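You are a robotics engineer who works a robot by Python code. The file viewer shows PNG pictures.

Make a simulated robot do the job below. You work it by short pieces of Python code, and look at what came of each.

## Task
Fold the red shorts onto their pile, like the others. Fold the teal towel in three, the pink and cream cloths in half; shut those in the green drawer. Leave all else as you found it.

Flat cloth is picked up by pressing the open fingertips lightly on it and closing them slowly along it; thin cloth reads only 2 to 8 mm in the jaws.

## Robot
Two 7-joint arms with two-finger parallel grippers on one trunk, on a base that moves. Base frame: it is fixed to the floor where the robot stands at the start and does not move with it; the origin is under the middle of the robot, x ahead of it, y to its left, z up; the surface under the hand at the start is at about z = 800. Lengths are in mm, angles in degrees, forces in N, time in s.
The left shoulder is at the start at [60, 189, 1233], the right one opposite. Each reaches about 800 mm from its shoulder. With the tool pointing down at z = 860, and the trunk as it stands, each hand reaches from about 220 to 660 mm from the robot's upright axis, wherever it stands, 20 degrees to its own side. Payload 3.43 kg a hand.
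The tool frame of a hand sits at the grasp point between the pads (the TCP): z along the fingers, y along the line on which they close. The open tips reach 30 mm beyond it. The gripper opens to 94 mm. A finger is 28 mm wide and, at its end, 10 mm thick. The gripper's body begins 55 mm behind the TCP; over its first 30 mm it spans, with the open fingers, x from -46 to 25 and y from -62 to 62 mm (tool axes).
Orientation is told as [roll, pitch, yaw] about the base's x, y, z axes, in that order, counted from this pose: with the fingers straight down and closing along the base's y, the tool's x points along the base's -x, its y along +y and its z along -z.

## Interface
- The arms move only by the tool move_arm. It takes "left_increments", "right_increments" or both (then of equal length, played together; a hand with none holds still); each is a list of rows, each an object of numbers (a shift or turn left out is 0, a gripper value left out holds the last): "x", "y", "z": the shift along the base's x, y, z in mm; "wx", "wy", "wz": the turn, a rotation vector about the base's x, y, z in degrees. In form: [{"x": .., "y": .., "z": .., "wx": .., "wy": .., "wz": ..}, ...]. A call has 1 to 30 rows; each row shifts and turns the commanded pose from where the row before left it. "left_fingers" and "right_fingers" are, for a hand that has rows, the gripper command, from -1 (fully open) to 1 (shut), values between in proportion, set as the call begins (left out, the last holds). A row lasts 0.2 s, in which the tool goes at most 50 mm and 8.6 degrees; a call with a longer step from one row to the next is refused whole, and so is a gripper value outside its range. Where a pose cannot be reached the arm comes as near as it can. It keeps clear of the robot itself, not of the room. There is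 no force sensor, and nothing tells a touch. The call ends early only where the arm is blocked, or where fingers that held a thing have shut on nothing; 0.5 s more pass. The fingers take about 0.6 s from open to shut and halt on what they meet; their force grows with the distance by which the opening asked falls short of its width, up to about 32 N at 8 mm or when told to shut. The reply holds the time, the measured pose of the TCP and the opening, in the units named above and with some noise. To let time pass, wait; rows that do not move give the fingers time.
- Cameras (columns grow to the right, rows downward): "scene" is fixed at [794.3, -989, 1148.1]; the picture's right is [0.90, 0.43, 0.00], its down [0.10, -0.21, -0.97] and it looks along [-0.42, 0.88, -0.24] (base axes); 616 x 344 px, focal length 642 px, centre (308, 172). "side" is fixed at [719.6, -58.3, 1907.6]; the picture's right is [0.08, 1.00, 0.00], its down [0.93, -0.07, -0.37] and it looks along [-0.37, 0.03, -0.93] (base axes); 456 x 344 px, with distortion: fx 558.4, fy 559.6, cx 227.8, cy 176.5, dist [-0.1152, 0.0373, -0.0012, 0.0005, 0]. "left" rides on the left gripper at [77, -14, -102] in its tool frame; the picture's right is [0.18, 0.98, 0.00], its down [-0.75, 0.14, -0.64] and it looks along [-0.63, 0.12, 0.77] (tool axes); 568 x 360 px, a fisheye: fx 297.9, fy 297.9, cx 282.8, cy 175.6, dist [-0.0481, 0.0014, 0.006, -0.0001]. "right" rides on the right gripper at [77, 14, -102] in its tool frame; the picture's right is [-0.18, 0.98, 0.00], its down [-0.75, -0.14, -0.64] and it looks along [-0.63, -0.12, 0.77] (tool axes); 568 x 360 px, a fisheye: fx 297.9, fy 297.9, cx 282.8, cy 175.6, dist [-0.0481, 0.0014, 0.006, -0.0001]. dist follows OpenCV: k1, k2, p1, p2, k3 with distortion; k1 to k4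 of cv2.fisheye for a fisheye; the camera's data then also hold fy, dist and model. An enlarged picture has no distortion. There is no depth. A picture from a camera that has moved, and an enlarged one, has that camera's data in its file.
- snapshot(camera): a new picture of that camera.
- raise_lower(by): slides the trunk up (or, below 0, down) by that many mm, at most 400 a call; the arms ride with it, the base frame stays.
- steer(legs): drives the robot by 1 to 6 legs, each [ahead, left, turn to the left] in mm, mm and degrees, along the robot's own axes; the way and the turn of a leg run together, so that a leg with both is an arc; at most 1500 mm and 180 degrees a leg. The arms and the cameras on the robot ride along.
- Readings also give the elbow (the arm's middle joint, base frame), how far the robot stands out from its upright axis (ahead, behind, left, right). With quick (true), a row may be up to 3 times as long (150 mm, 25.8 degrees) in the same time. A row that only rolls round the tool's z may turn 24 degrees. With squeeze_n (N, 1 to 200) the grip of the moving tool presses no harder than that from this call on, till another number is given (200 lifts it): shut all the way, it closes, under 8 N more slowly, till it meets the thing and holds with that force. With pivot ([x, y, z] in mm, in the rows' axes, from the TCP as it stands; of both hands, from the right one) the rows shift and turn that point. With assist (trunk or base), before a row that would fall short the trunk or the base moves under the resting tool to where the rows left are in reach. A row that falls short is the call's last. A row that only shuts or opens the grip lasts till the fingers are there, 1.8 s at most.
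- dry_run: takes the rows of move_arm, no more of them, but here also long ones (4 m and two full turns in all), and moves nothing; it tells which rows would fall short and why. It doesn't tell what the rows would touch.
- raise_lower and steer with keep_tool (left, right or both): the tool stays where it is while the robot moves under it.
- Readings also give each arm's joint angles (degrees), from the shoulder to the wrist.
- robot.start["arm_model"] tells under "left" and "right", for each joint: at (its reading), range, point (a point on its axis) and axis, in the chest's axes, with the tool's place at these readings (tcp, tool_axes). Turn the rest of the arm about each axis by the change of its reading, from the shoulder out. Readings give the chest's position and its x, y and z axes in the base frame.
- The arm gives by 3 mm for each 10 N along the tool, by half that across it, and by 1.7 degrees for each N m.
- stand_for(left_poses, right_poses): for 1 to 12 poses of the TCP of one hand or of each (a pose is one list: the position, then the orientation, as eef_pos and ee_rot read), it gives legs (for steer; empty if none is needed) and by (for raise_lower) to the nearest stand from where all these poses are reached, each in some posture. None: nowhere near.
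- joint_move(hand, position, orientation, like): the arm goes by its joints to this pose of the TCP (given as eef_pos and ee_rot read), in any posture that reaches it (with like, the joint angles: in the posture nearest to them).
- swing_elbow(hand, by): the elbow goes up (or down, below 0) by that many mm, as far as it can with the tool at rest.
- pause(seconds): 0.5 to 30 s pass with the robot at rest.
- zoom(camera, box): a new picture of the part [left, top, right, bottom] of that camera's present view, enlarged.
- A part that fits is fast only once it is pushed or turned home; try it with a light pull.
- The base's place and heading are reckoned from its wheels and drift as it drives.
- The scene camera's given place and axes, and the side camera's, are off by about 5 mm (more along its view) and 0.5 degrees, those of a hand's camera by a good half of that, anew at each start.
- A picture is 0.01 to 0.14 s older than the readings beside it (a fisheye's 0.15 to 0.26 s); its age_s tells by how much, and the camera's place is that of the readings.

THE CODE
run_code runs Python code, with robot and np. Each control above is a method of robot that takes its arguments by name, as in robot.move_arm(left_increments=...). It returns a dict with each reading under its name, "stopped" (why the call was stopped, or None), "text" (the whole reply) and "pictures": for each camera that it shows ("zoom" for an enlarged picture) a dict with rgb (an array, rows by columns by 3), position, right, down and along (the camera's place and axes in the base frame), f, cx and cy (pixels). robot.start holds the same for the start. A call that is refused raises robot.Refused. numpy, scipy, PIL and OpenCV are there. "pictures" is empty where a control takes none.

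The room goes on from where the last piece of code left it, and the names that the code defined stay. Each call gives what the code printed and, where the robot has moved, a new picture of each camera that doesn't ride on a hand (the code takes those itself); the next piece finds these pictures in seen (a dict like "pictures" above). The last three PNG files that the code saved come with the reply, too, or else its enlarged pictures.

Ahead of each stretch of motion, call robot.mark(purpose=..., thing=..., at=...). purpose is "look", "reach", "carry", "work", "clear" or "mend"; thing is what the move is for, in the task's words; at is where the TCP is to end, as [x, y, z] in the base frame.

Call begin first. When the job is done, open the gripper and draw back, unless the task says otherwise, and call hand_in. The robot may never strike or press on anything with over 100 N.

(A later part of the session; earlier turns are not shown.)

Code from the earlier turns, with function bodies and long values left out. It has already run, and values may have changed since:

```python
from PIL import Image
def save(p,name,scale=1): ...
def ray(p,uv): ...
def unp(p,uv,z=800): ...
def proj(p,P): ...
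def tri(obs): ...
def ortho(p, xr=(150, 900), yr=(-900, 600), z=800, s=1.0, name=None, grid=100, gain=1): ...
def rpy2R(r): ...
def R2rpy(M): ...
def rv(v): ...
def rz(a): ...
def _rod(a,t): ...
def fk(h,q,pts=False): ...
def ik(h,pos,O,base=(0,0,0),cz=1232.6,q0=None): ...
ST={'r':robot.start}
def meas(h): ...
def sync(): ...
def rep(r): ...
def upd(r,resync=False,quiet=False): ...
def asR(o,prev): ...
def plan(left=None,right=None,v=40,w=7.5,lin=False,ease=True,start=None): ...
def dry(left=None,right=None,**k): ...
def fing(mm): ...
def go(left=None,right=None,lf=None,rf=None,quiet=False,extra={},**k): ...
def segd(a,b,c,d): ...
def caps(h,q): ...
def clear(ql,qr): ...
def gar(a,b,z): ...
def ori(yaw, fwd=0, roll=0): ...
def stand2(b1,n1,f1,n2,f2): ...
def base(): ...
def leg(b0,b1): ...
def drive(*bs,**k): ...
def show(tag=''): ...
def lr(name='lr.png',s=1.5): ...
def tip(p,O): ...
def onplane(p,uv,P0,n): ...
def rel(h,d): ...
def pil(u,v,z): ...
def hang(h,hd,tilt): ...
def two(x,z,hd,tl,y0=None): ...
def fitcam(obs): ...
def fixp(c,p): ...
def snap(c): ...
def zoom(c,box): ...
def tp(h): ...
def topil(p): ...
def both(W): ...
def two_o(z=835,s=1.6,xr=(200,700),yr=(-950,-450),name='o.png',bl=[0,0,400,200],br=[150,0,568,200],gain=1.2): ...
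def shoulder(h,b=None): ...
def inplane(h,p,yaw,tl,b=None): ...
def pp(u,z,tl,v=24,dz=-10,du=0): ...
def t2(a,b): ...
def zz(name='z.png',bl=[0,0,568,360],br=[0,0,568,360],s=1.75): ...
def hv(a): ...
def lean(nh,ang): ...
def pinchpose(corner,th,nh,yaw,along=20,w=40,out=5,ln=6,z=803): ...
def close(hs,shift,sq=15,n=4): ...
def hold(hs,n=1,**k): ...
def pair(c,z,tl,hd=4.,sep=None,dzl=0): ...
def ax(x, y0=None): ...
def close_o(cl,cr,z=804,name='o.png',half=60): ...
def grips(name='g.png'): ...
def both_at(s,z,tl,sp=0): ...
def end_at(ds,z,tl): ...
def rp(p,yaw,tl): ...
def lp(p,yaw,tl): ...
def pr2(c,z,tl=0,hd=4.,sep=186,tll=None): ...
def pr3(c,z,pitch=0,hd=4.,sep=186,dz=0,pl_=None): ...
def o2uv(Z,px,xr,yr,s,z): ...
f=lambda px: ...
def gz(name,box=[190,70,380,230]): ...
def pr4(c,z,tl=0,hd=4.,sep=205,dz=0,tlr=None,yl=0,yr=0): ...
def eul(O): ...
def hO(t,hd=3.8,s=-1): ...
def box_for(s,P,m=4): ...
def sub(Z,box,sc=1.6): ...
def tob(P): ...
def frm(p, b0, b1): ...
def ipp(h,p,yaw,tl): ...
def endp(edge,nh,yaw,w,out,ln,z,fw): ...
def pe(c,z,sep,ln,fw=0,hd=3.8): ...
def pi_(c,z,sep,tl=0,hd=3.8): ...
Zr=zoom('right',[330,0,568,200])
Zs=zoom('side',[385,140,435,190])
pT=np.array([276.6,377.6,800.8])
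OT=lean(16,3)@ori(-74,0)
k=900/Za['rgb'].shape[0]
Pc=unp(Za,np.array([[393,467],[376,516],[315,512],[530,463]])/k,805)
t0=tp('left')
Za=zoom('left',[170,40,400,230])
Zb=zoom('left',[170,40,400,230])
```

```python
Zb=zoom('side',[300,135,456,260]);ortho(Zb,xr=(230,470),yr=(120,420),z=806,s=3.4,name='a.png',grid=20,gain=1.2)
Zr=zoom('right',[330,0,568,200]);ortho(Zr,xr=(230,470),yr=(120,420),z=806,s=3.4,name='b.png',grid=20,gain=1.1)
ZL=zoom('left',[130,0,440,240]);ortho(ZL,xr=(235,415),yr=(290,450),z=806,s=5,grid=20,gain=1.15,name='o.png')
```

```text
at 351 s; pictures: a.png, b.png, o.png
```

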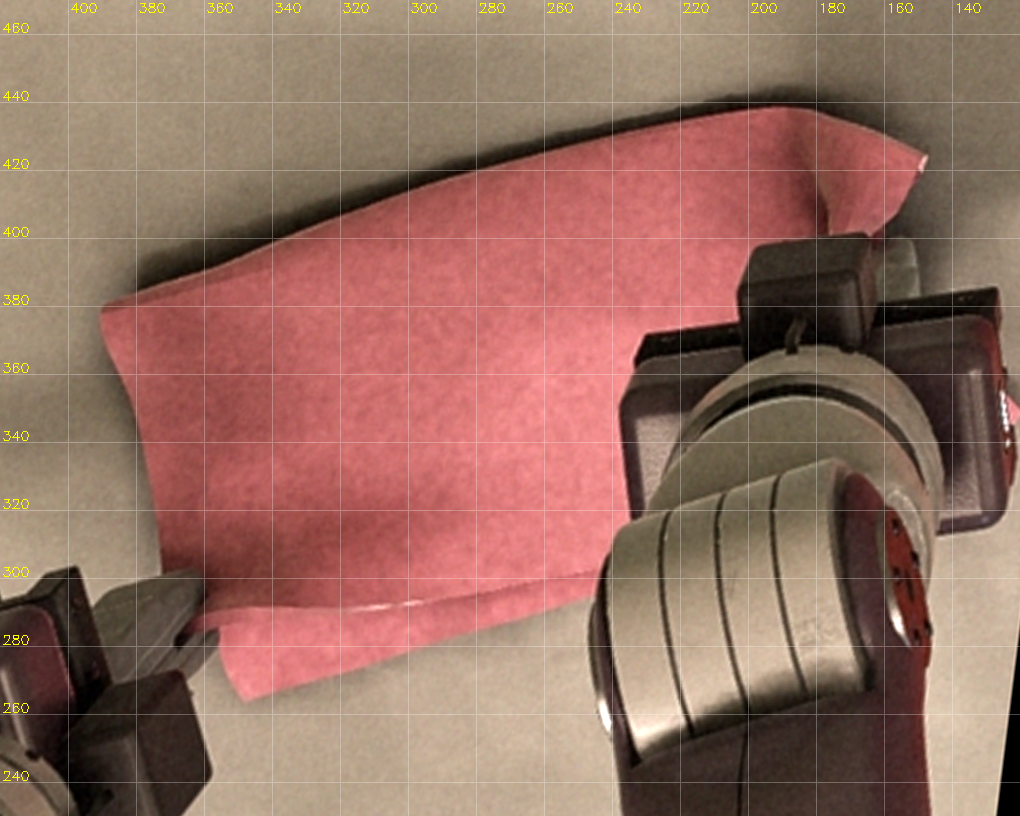

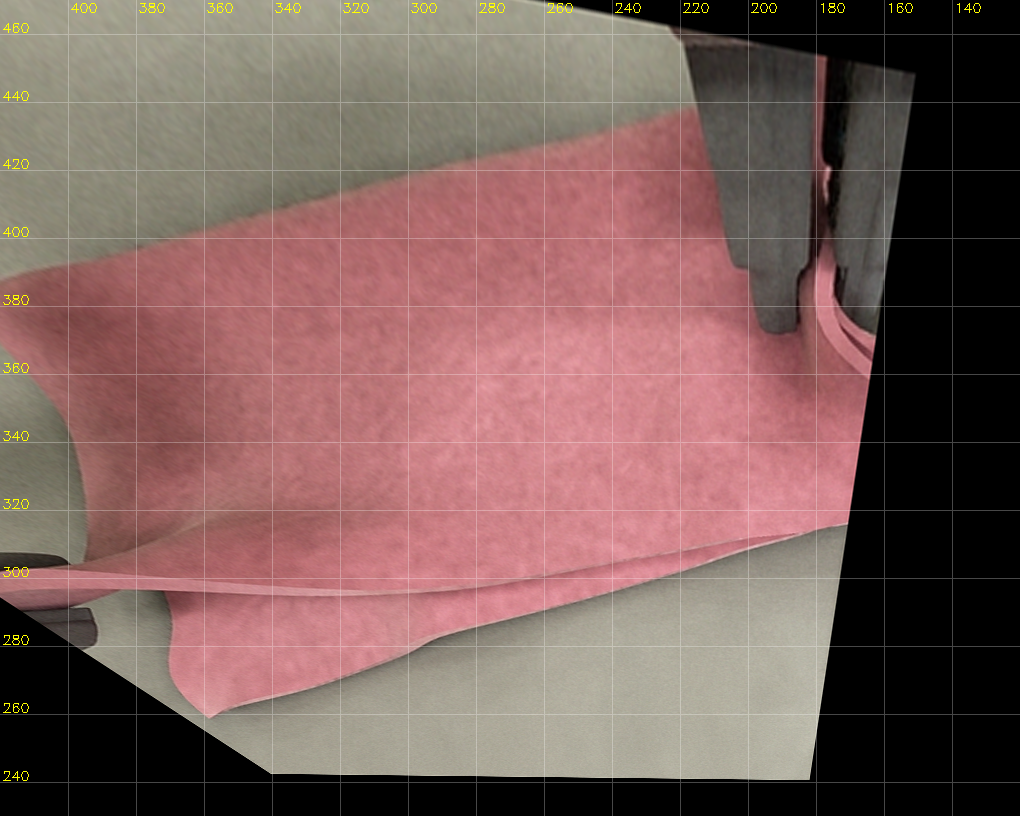

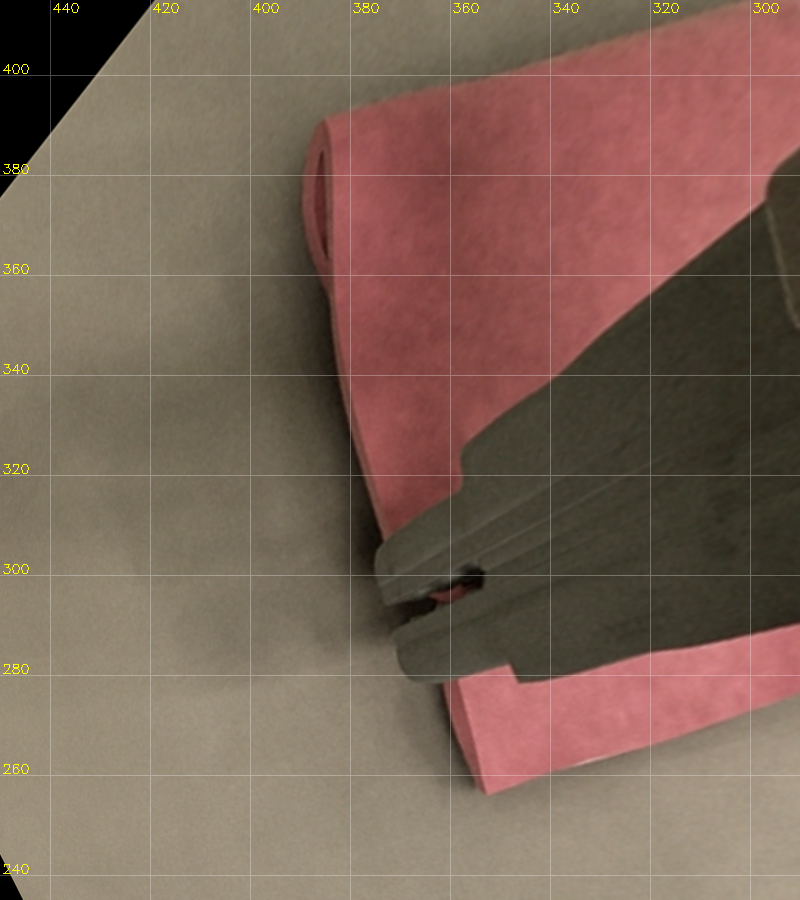

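```python
W=[tip([318,369,875],ori(-74)),tip([345,365,912],ori(-74))]
r=dry(left=W,v=20)
if 'every row' in r['text']:
    go(left=W,v=20)
    ZL=zoom('left',[100,0,470,260]);save(ZL,'c.png',1.3)
    ortho(zoom('left',[60,0,508,300]),xr=(220,440),yr=(200,440),z=804,s=4,grid=20,gain=1.15,name='o.png')
    Zr=zoom('right',[330,0,568,260]);save(Zr,'b.png',1.4)
```

```text
7 rows: every row is in reach
t 353.0 stop None base [-183.4, 130.4, 3.3] cz 1231.1
  left [345.2, 363.9, 942.4] [0.0, -0.3, -74.0] open 2.8 q [1.4, 56.8, 10.6, 76.7, 0.5, 35.7, -79.2]
  right [379.6, 178.0, 840.5] [6.1, -2.9, 6.9] open 10.1 q [-19.8, 81.6, 8.3, 47.1, 8.1, 38.6, 9.9]
at 353 s; pictures: scene, side, c.png, o.png, b.png
```

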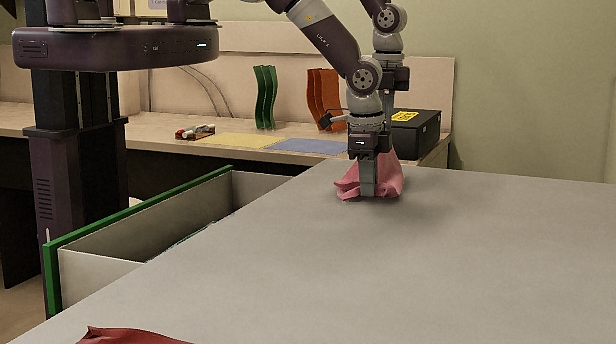

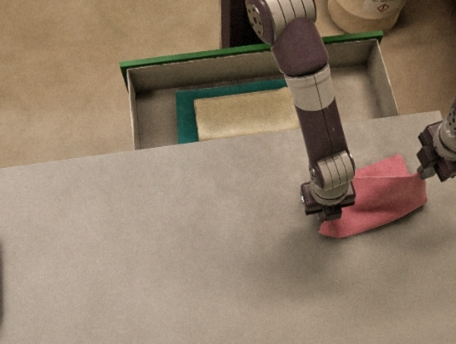

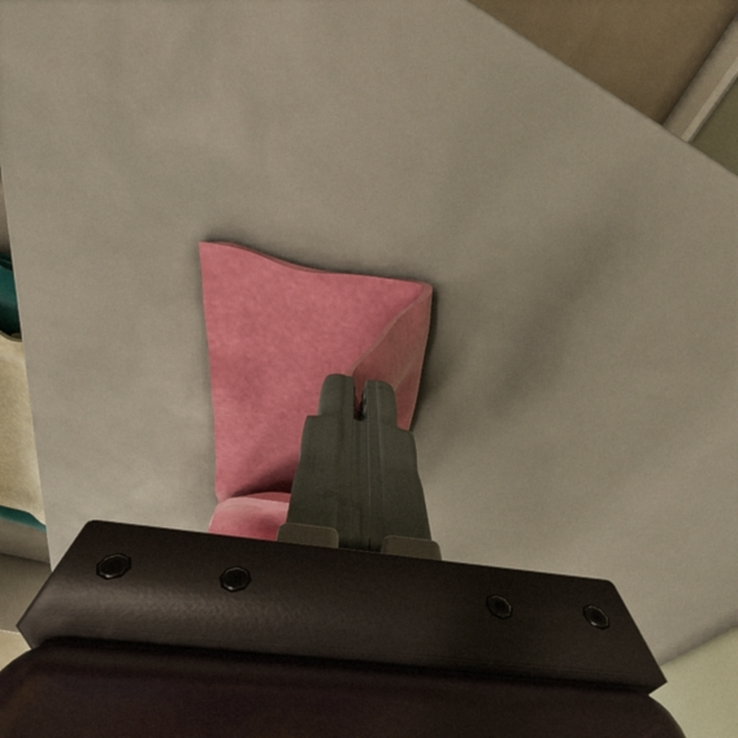

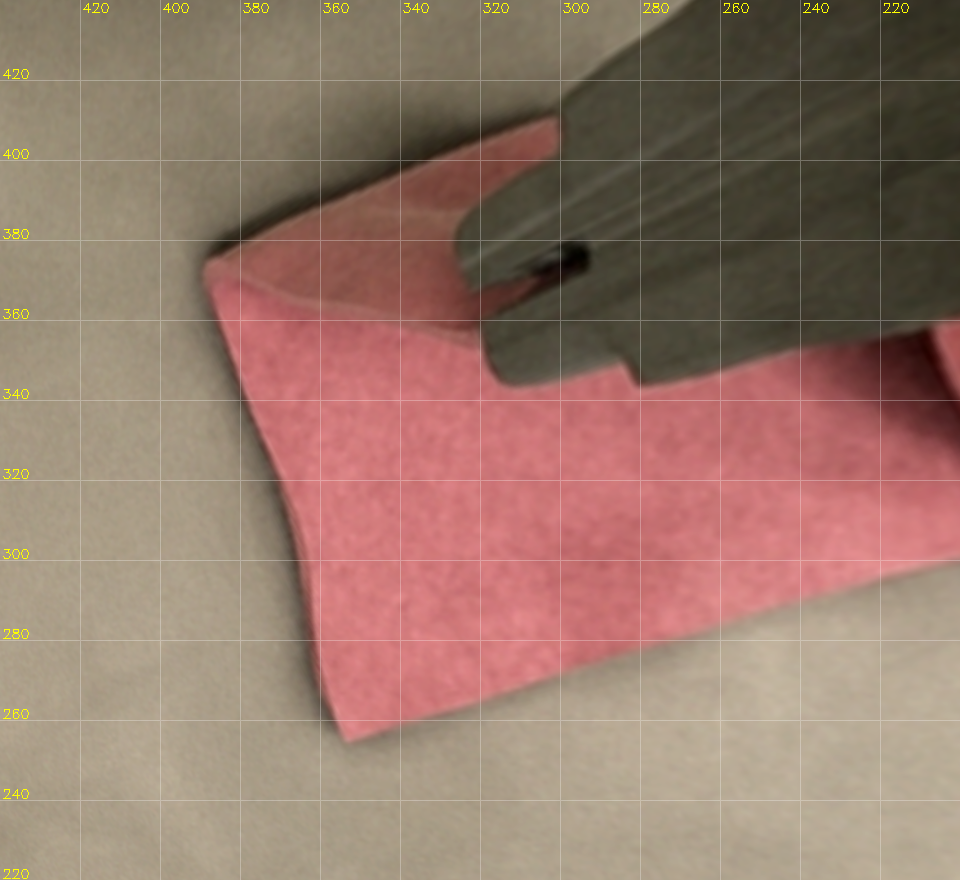

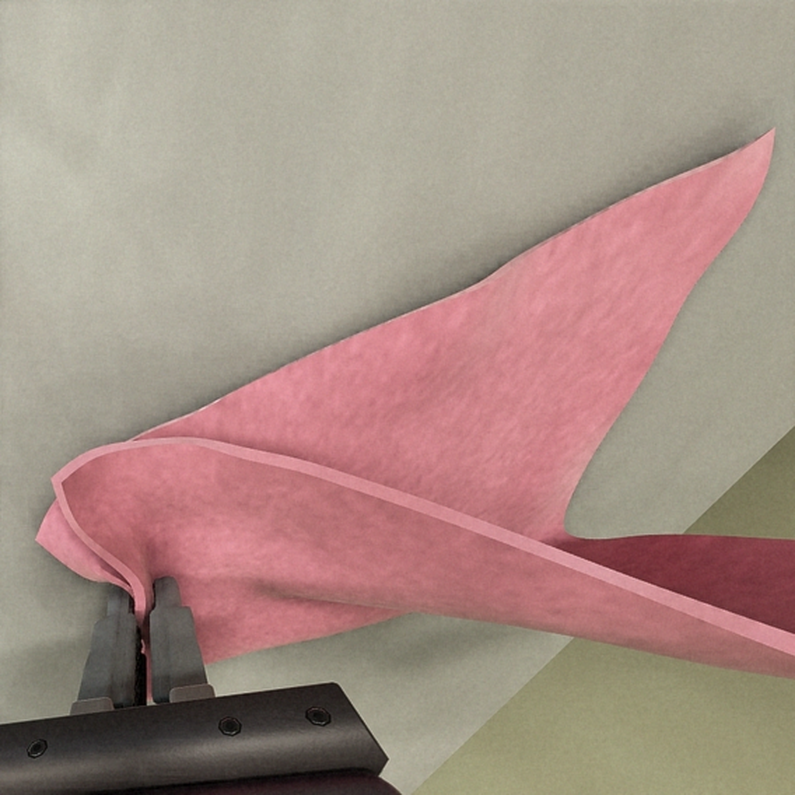

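```python
W=[tip([316,364,893],ori(-74)),tip([288,362,860],ori(-74)),tip([270,361,823],ori(-74))]
go(left=W,v=19)
ZL=zoom('left',[130,0,440,240]);ortho(ZL,xr=(225,405),yr=(290,450),z=806,s=5,grid=20,gain=1.15,name='o.png')
Zr=zoom('right',[330,0,568,200]);ortho(Zr,xr=(230,470),yr=(120,420),z=806,s=3.4,name='b.png',grid=20,gain=1.1)
Zb=zoom('side',[300,135,456,260]);ortho(Zb,xr=(230,470),yr=(120,420),z=806,s=3.4,name='a.png',grid=20,gain=1.2)
```

```text
t 355.2 stop None base [-183.4, 130.3, 3.3] cz 1231.1
  left [269.5, 360.0, 853.1] [0.1, -0.3, -73.9] open 2.8 q [1.7, 58.3, 20.8, 85.1, 1.0, 15.4, -80.1]
  right [379.6, 178.0, 840.5] [6.1, -2.9, 6.9] open 10.1 q [-19.8, 81.6, 8.3, 47.1, 8.1, 38.6, 9.9]
at 355 s; pictures: scene, side, o.png, b.png, a.png
```

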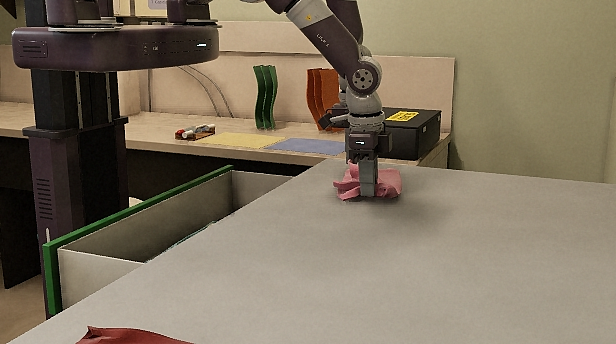

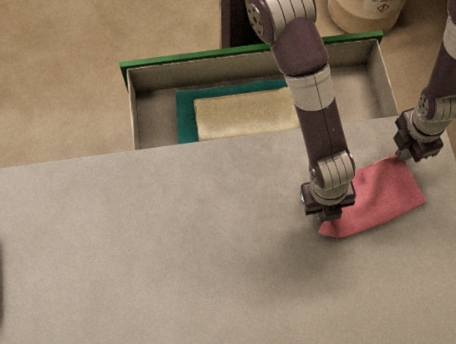

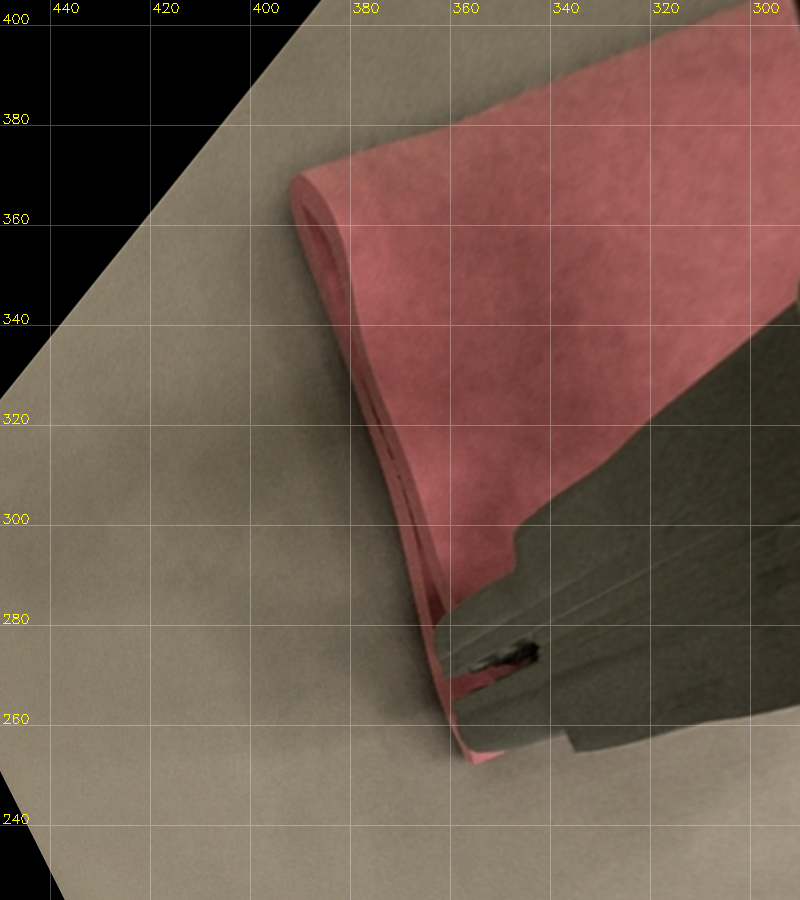

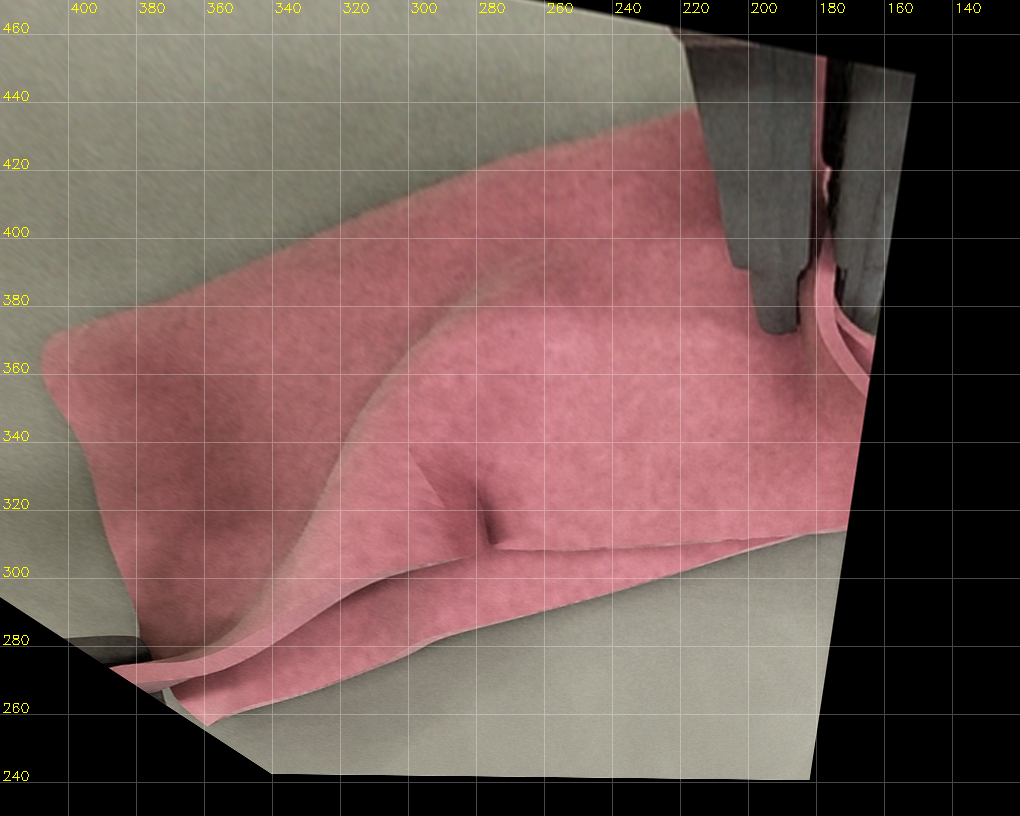

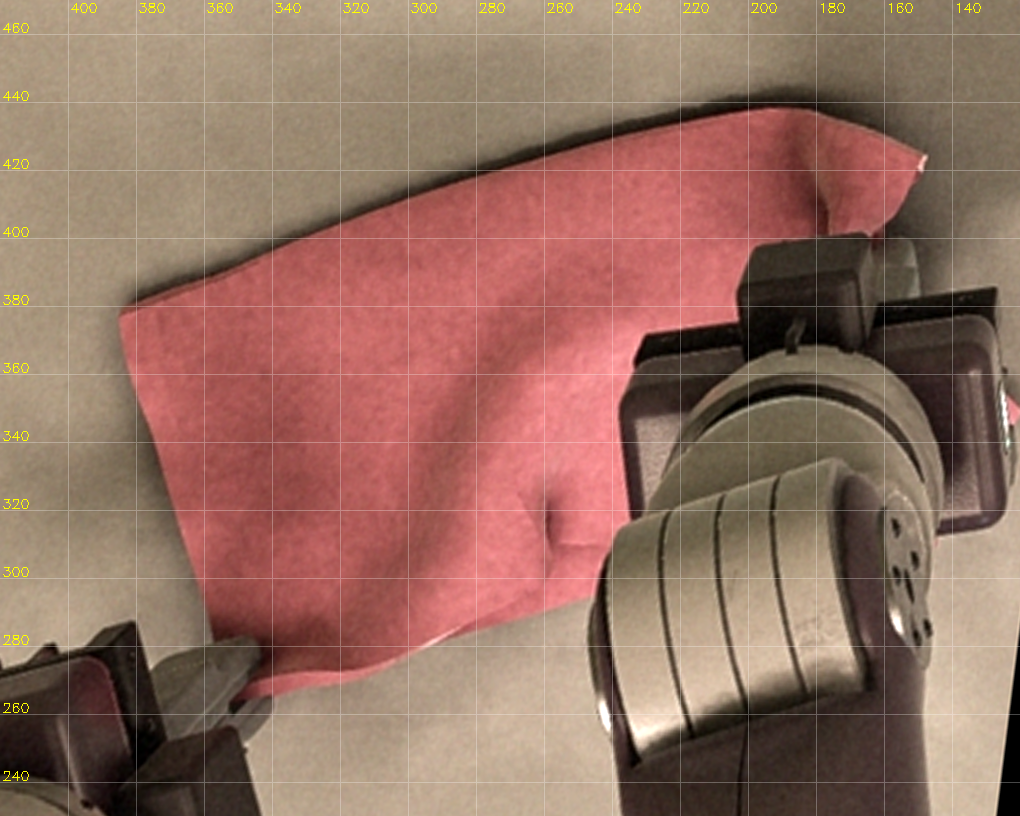

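```python
go(left=[tip([265,369,819],ori(-74))],v=6,quiet=True)
d=-hv(16)
go(left=[rel('left',6*d),rel('left',16*d+[0,0,2])],lf=32,v=7,ease=False,quiet=True)
OL=lean(-73,6)@ori(17,0)
go(left=[rel('left',10*d+[0,0,16]),tip([268,372,856],ori(-45)),tip([312,366,858],OL)],lf=54,v=20)
ZL=zoom('left',[100,0,470,260]);ortho(ZL,xr=(225,425),yr=(230,430),z=806,s=4.5,grid=20,gain=1.15,name='o.png')
Zr=zoom('right',[330,0,568,200]);ortho(Zr,xr=(230,470),yr=(120,420),z=806,s=3.4,name='b.png',grid=20,gain=1.1)
Zt=zoom('scene',[320,140,420,210]);save(Zt,'a.png',1.8)
```

```text
t 360.4 stop None base [-183.4, 130.3, 3.3] cz 1231.1
  left [310.3, 368.0, 887.9] [-5.8, -0.2, 17.1] open 53.8 q [4.7, 58.0, 16.5, 80.8, 14.0, 24.1, -3.9]
  right [379.7, 178.1, 840.4] [6.1, -2.9, 6.9] open 10.1 q [-19.8, 81.6, 8.3, 47.1, 8.1, 38.6, 9.9]
at 360 s; pictures: scene, side, o.png, b.png, a.png
```

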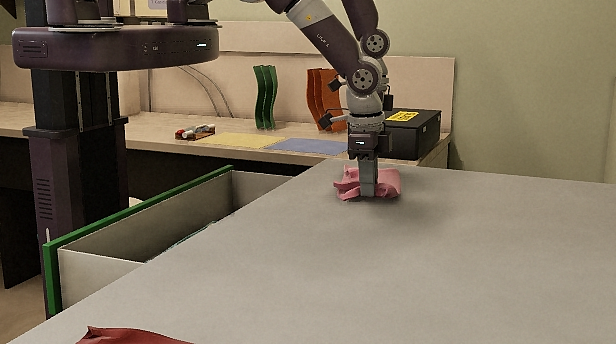

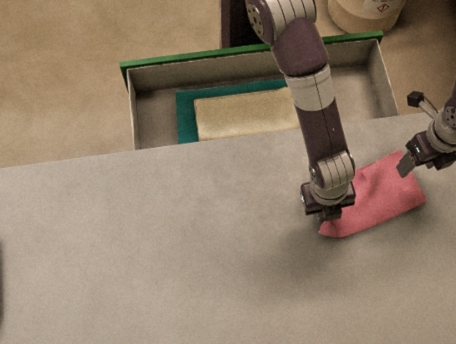

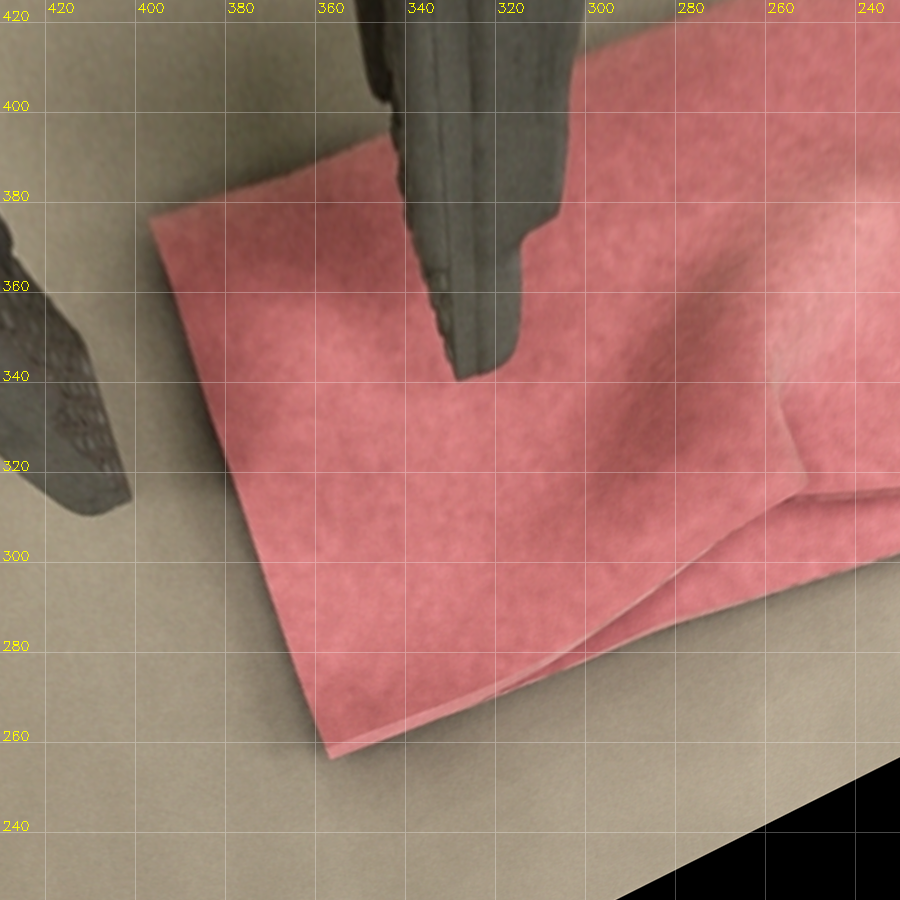

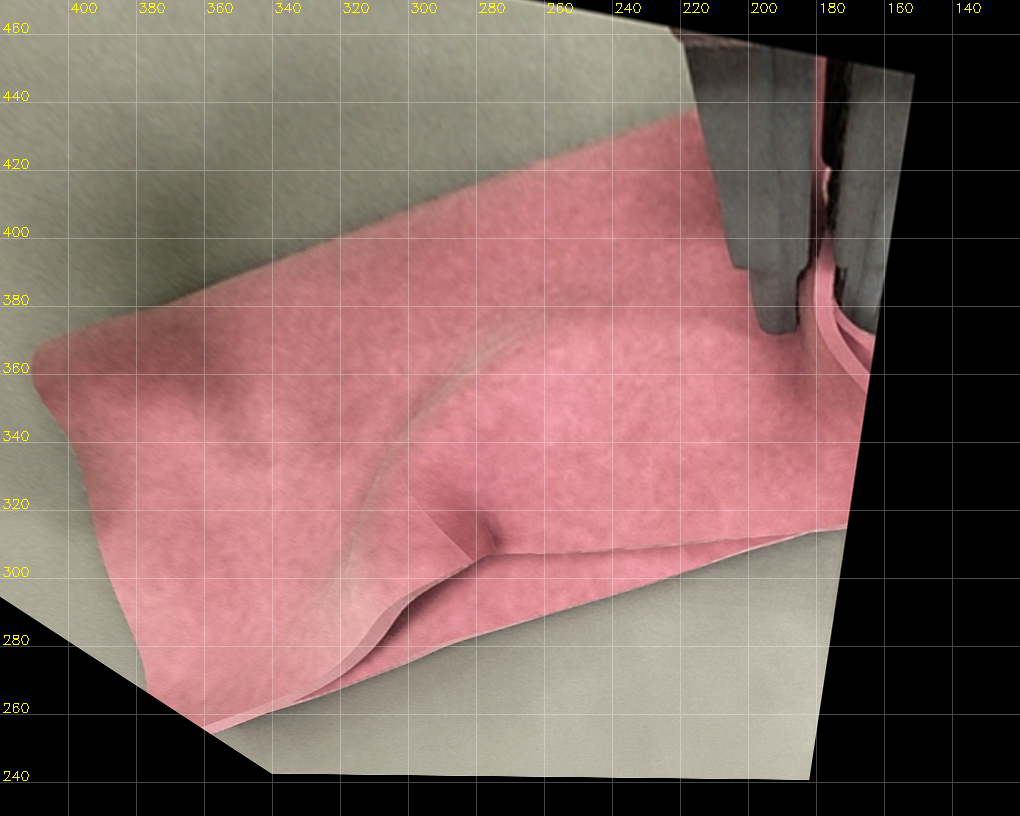

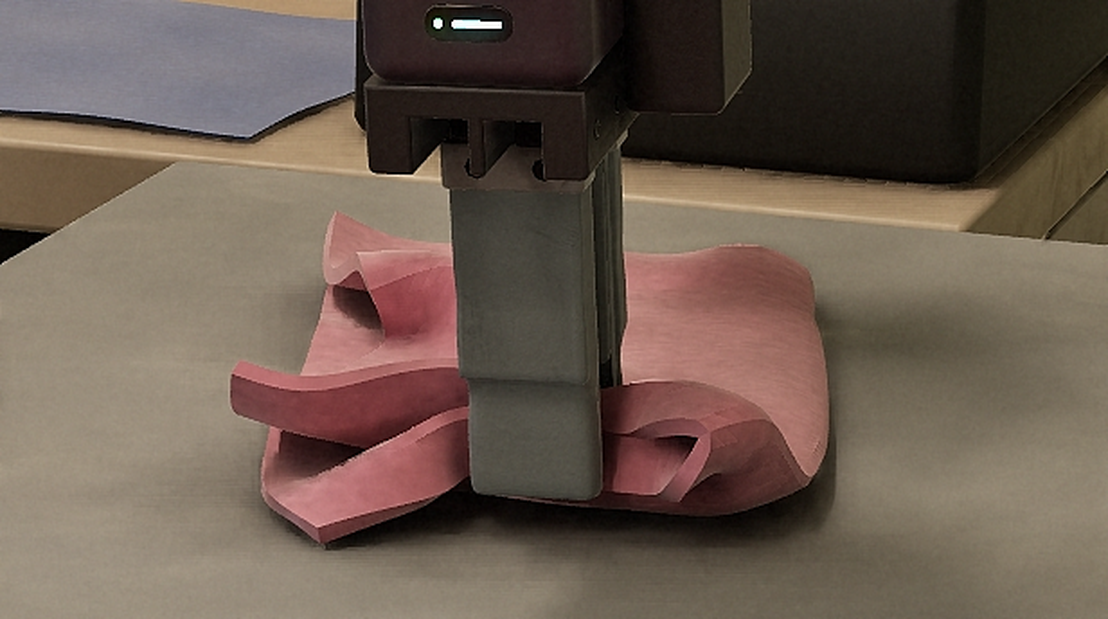

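```python
pL,OL=endp([316,376.5],-71.5,18.5,54,7,6,801.6,0)
robot.mark(purpose='reach',thing='pink cloth',at=[float(x) for x in tip(pL,OL)[0]])
go(left=[tip(pL+[0,0,25],OL),tip(pL,OL)],v=18,quiet=True);show('down');print(tp('left'))
gz('a.png',[150,40,420,250])
```

```text
down l: cmd [321.4 360.5 831.4] meas [321.2, 359.5, 837.7] rot [-5.5, 0.0, 18.3] op 53.5 | r: cmd [379.8 178.9 840.8] meas [378.6, 177.7, 841.6] rot [6.2, -3.0, 6.9] op 10.1 |
[322.1 356.8 807.8]
at 362 s; pictures: scene, side, a.png
```

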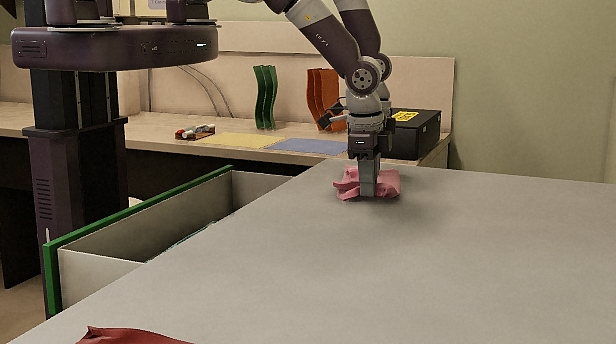

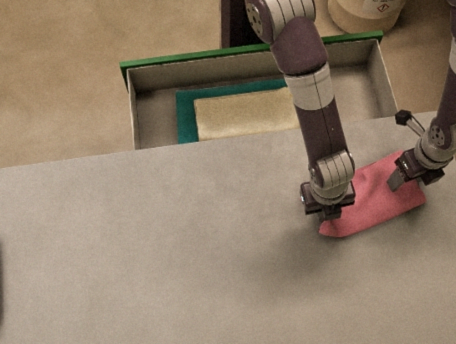

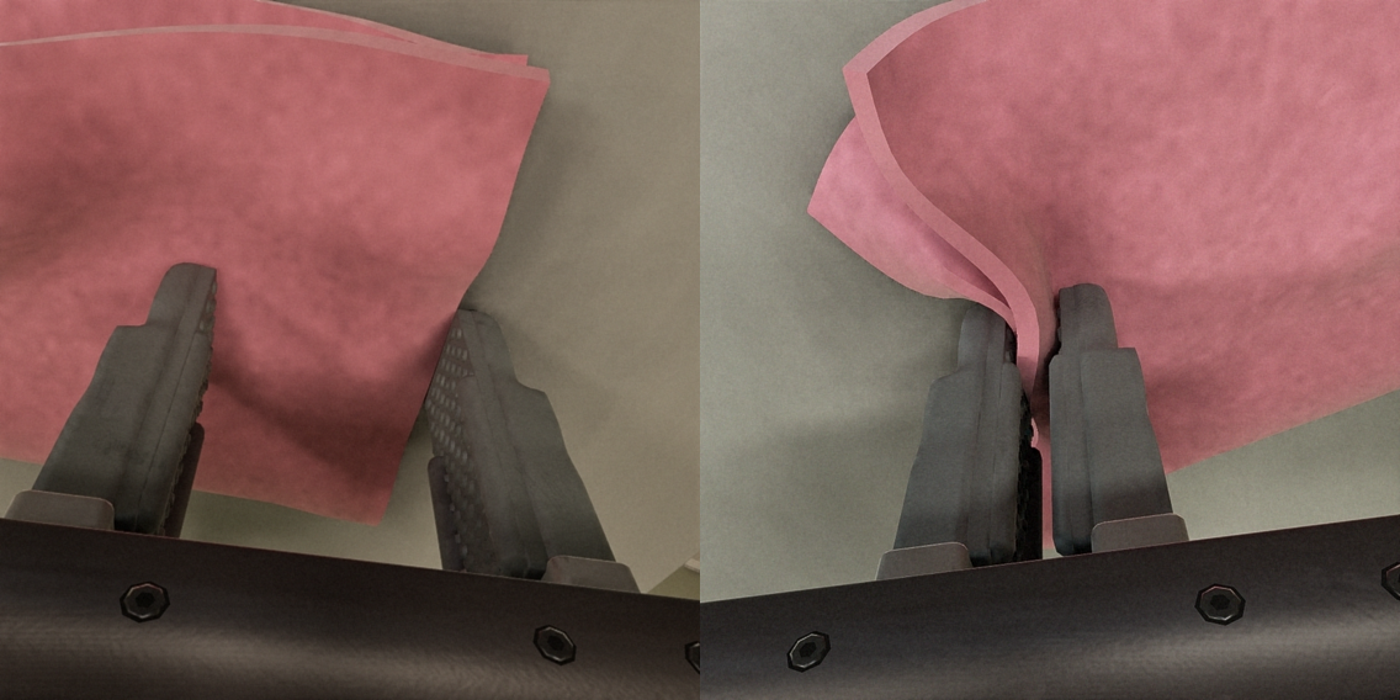

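```python
robot.mark(purpose='mend',thing='pink cloth',at=[float(x) for x in tip(pL,OL)[0]])
pL=pL+4.5*hv(108.5);OL=lean(-71.5,5.5)@ori(18.5,0)
go(left=[tip(pL+[0,0,14],OL)],v=14,ease=False,quiet=True)
go(left=[tip(pL+[0,0,13],OL),tip(pL+[0,0,7],OL),tip(pL,OL)],lf=62,v=5,ease=False,quiet=True);show('down');print(tp('left'))
gz('a.png',[150,40,420,250])
```

```text
down l: cmd [320.  364.5 831.5] meas [319.8, 363.0, 835.2] rot [-5.5, -0.5, 18.3] op 61.6 | r: cmd [379.8 178.9 840.8] meas [379.3, 178.0, 841.2] rot [6.2, -3.0, 6.9] op 10.1 |
[321.  360.4 805.3]
at 364 s; pictures: scene, side, a.png
```

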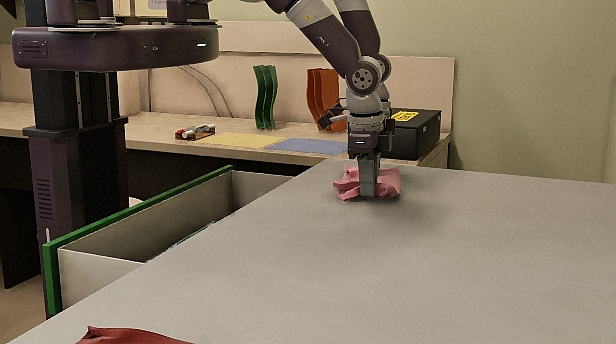

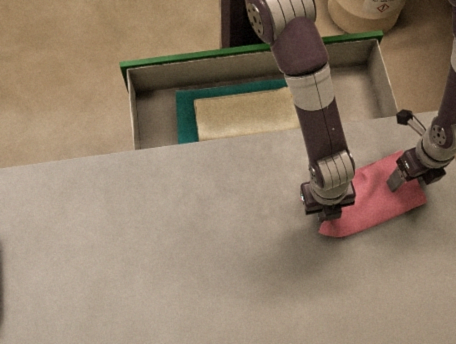

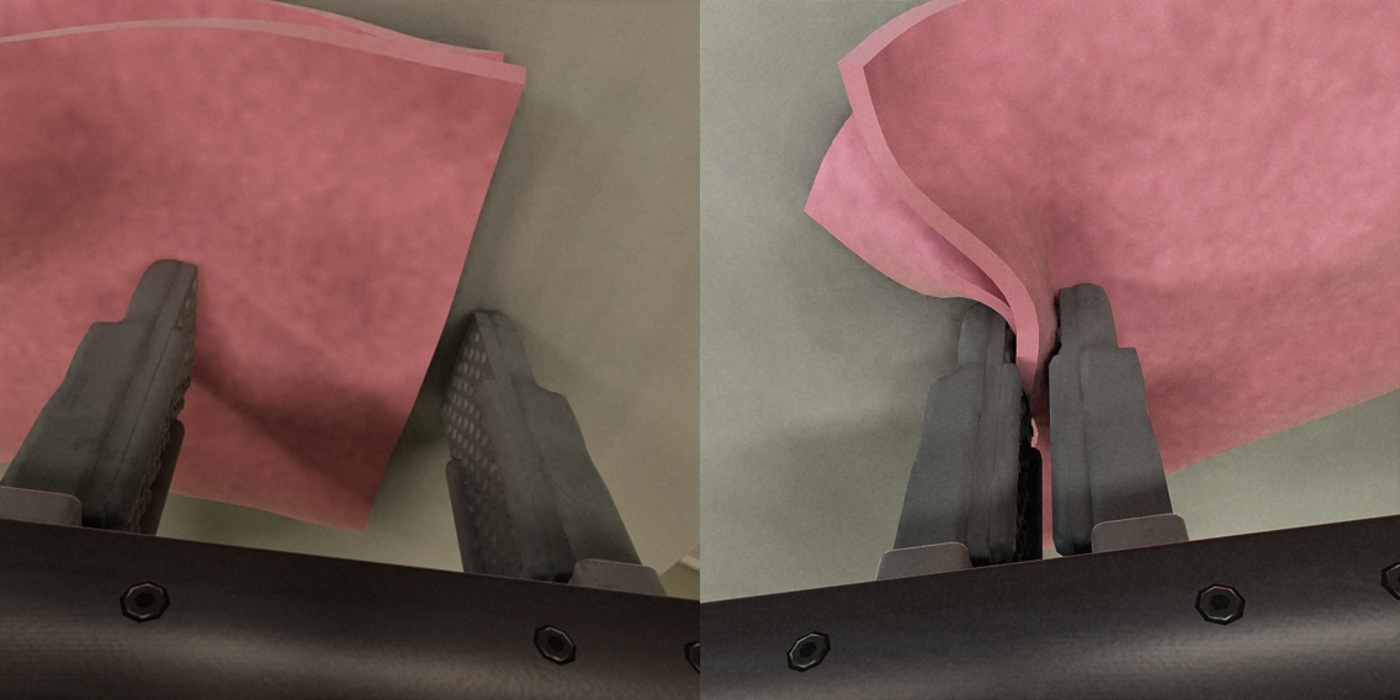

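```python
pL2=pL+17*hv(-71.5)+[0,0,0.2];OL2=lean(-71.5,10)@ori(18.5,0)
robot.mark(purpose='reach',thing='pink cloth',at=[float(x) for x in tip(pL2,OL2)[0]])
go(left=[tip(pL2,OL2)],lf=0,v=4.4,w=1.3,ease=False,extra=dict(squeeze_n=28),quiet=True);show('closed');print(tp('left'),tp('right'))
gz('a.png',[150,40,420,250])
a_,b_=tp('left'),tp('right');sep=np.linalg.norm(a_-b_);c_=(a_+b_)/2;print(sep,c_)
if ST['r']['left_opening']>11.5:
    robot.mark(purpose='carry',thing='pink cloth',at=[85.,-35.,727.])
    def pq(c,z,sep,hd,ll,lr,yl,yr,fw=0):
        c=np.array([c[0],c[1],z],float);n=hv(hd+90)
        return tip(c+n*sep/2,lean(hd-90,ll)@ori(yl,0)),tip(c-n*sep/2,lean(hd+90,lr)@ori(yr,fw))
    Wp=[pq(c_,835,sep+3,17,9,7,17,8,3),pq(c_+[-28,-18,0],876,sep+6,11,6,5,11,9,2)]
    go(**both(Wp),lf=0,rf=0,v=22,extra=dict(squeeze_n=200))
gz('c.png',[100,0,470,260])
Zt=zoom('scene',[270,100,440,220]);save(Zt,'b.png',1.8)
```

```text
closed l: cmd [324.7 350.6 831.3] meas [325.6, 349.3, 835.2] rot [-10.0, -0.4, 18.3] op 14.0 | r: cmd [379.8 178.9 840.8] meas [379.6, 177.8, 840.8] rot [6.2, -2.9, 6.9] op 10.1 |
[327.4 344.4 805.7] [380.7 181.2 811. ]
171.77965729226787 [354.1 262.8 808.3]
t 367.0 stop None base [-183.4, 130.4, 3.3] cz 1231.2
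  left [308.5, 334.5, 906.1] [-6.3, 0.0, 11.0] open 7.6 q [0.7, 54.2, 17.8, 82.5, 14.6, 25.4, -6.3]
  right [342.1, 154.2, 905.8] [5.2, -1.8, 8.7] open 10.1 q [-19.1, 60.6, 16.4, 67.3, 8.6, 32.7, 6.6]
at 367 s; pictures: scene, side, a.png, c.png, b.png
```

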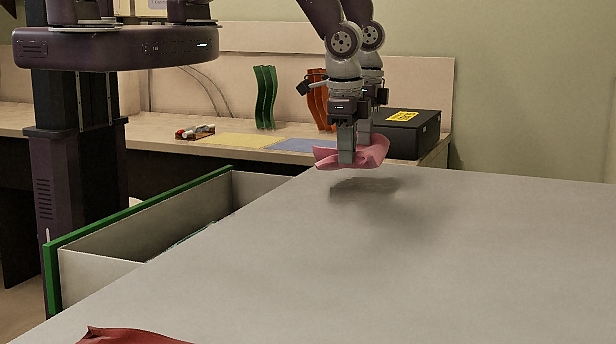

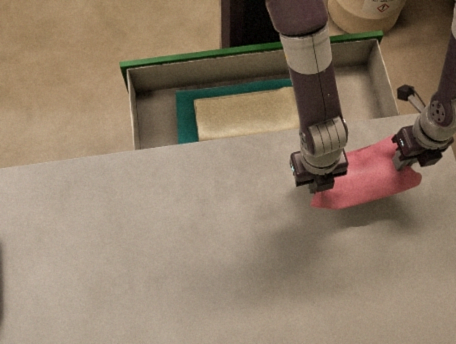

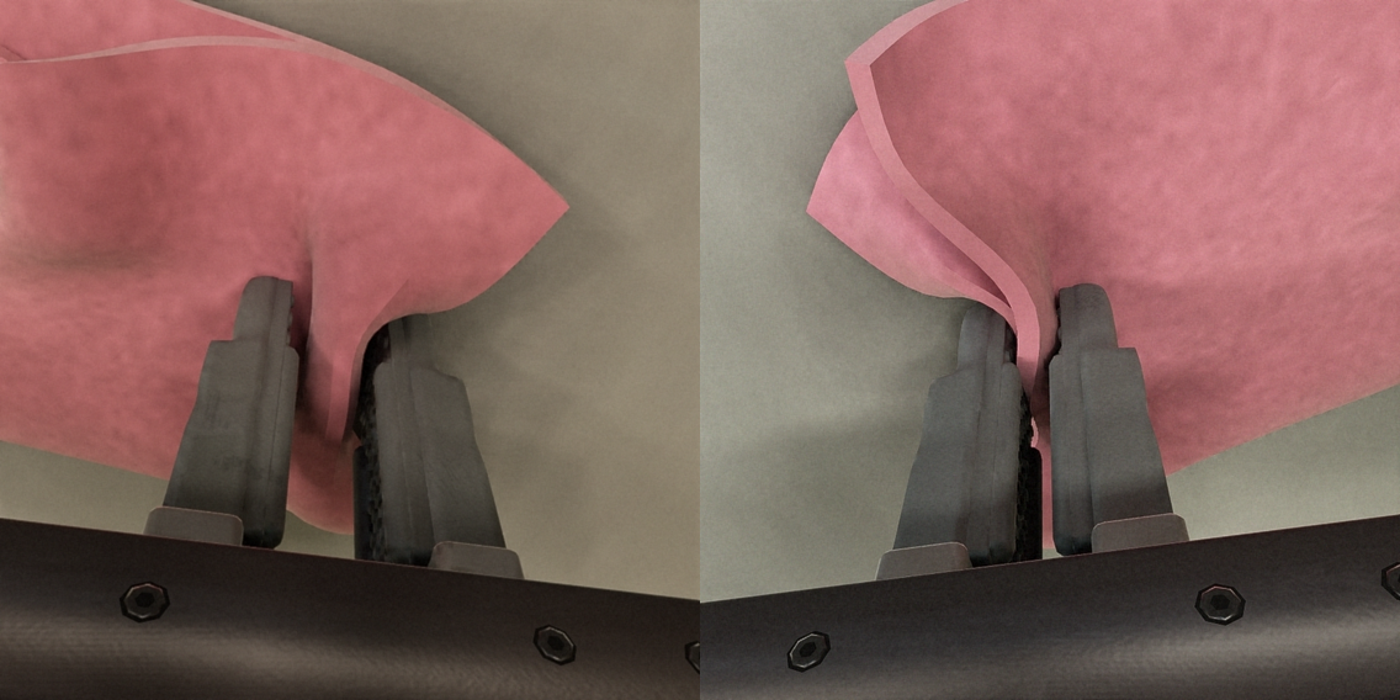

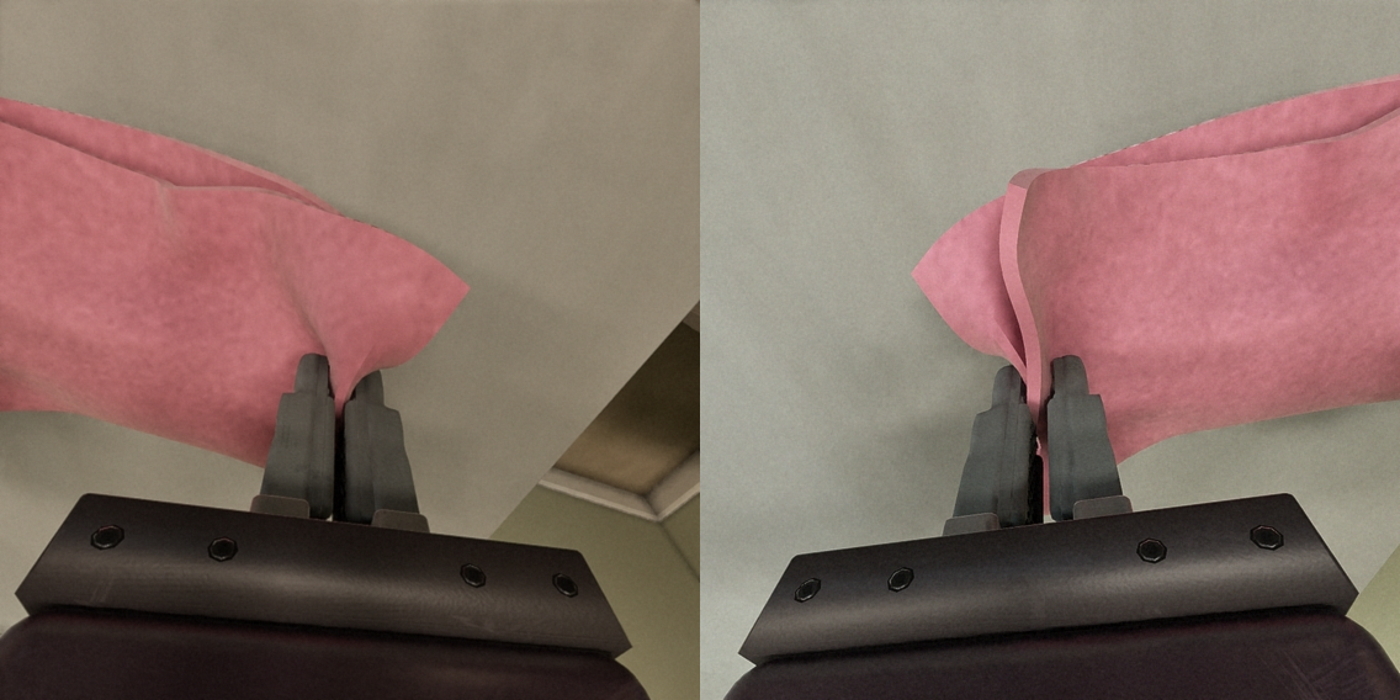

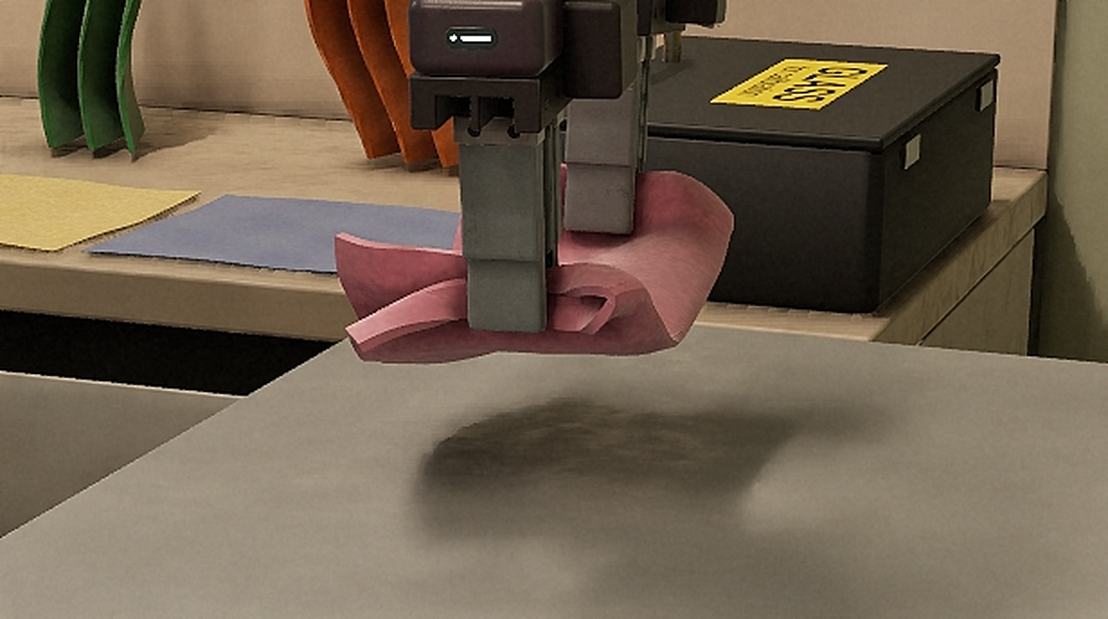

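```python
print(np.linalg.norm(tp('left')-tp('right')))
Wp=[pi_((250,185),874,179,1,hd=7),pi_((150,100),862,180,0,hd=4.5),pi_((92,58),822,180,0),pi_((84,50),755,180,0),pi_((82,50),728,180),pi_((73,49),703,180)]
r=dry(**both(Wp),v=32)
if 'every row' in r['text']:
    go(**both(Wp[:4]),v=32,quiet=True)
    go(**both(Wp[4:]),v=18)
    Zb=zoom('side',[110,10,410,210]);save(Zb,'a.png',2.2)
    gz('c.png',[60,0,508,300]);print(tp('left'),tp('right'))
```

```text
177.4281329069968
15 rows: every row is in reach
t 372.3 stop None base [-183.4, 130.3, 3.3] cz 1230.5
  left [66.5, 137.5, 733.4] [0.1, 0.0, 4.0] open 7.6 q [-46.2, 73.6, 27.8, 91.6, 0.4, -13.0, 46.4]
  right [78.0, -42.8, 732.6] [-0.1, 0.0, 3.9] open 10.1 q [0.0, 67.1, 46.6, 92.2, 0.3, -26.0, -0.7]
[ 66.5 137.6 703.4] [ 78.  -42.9 702.6]
at 372 s; pictures: scene, side, a.png, c.png
```

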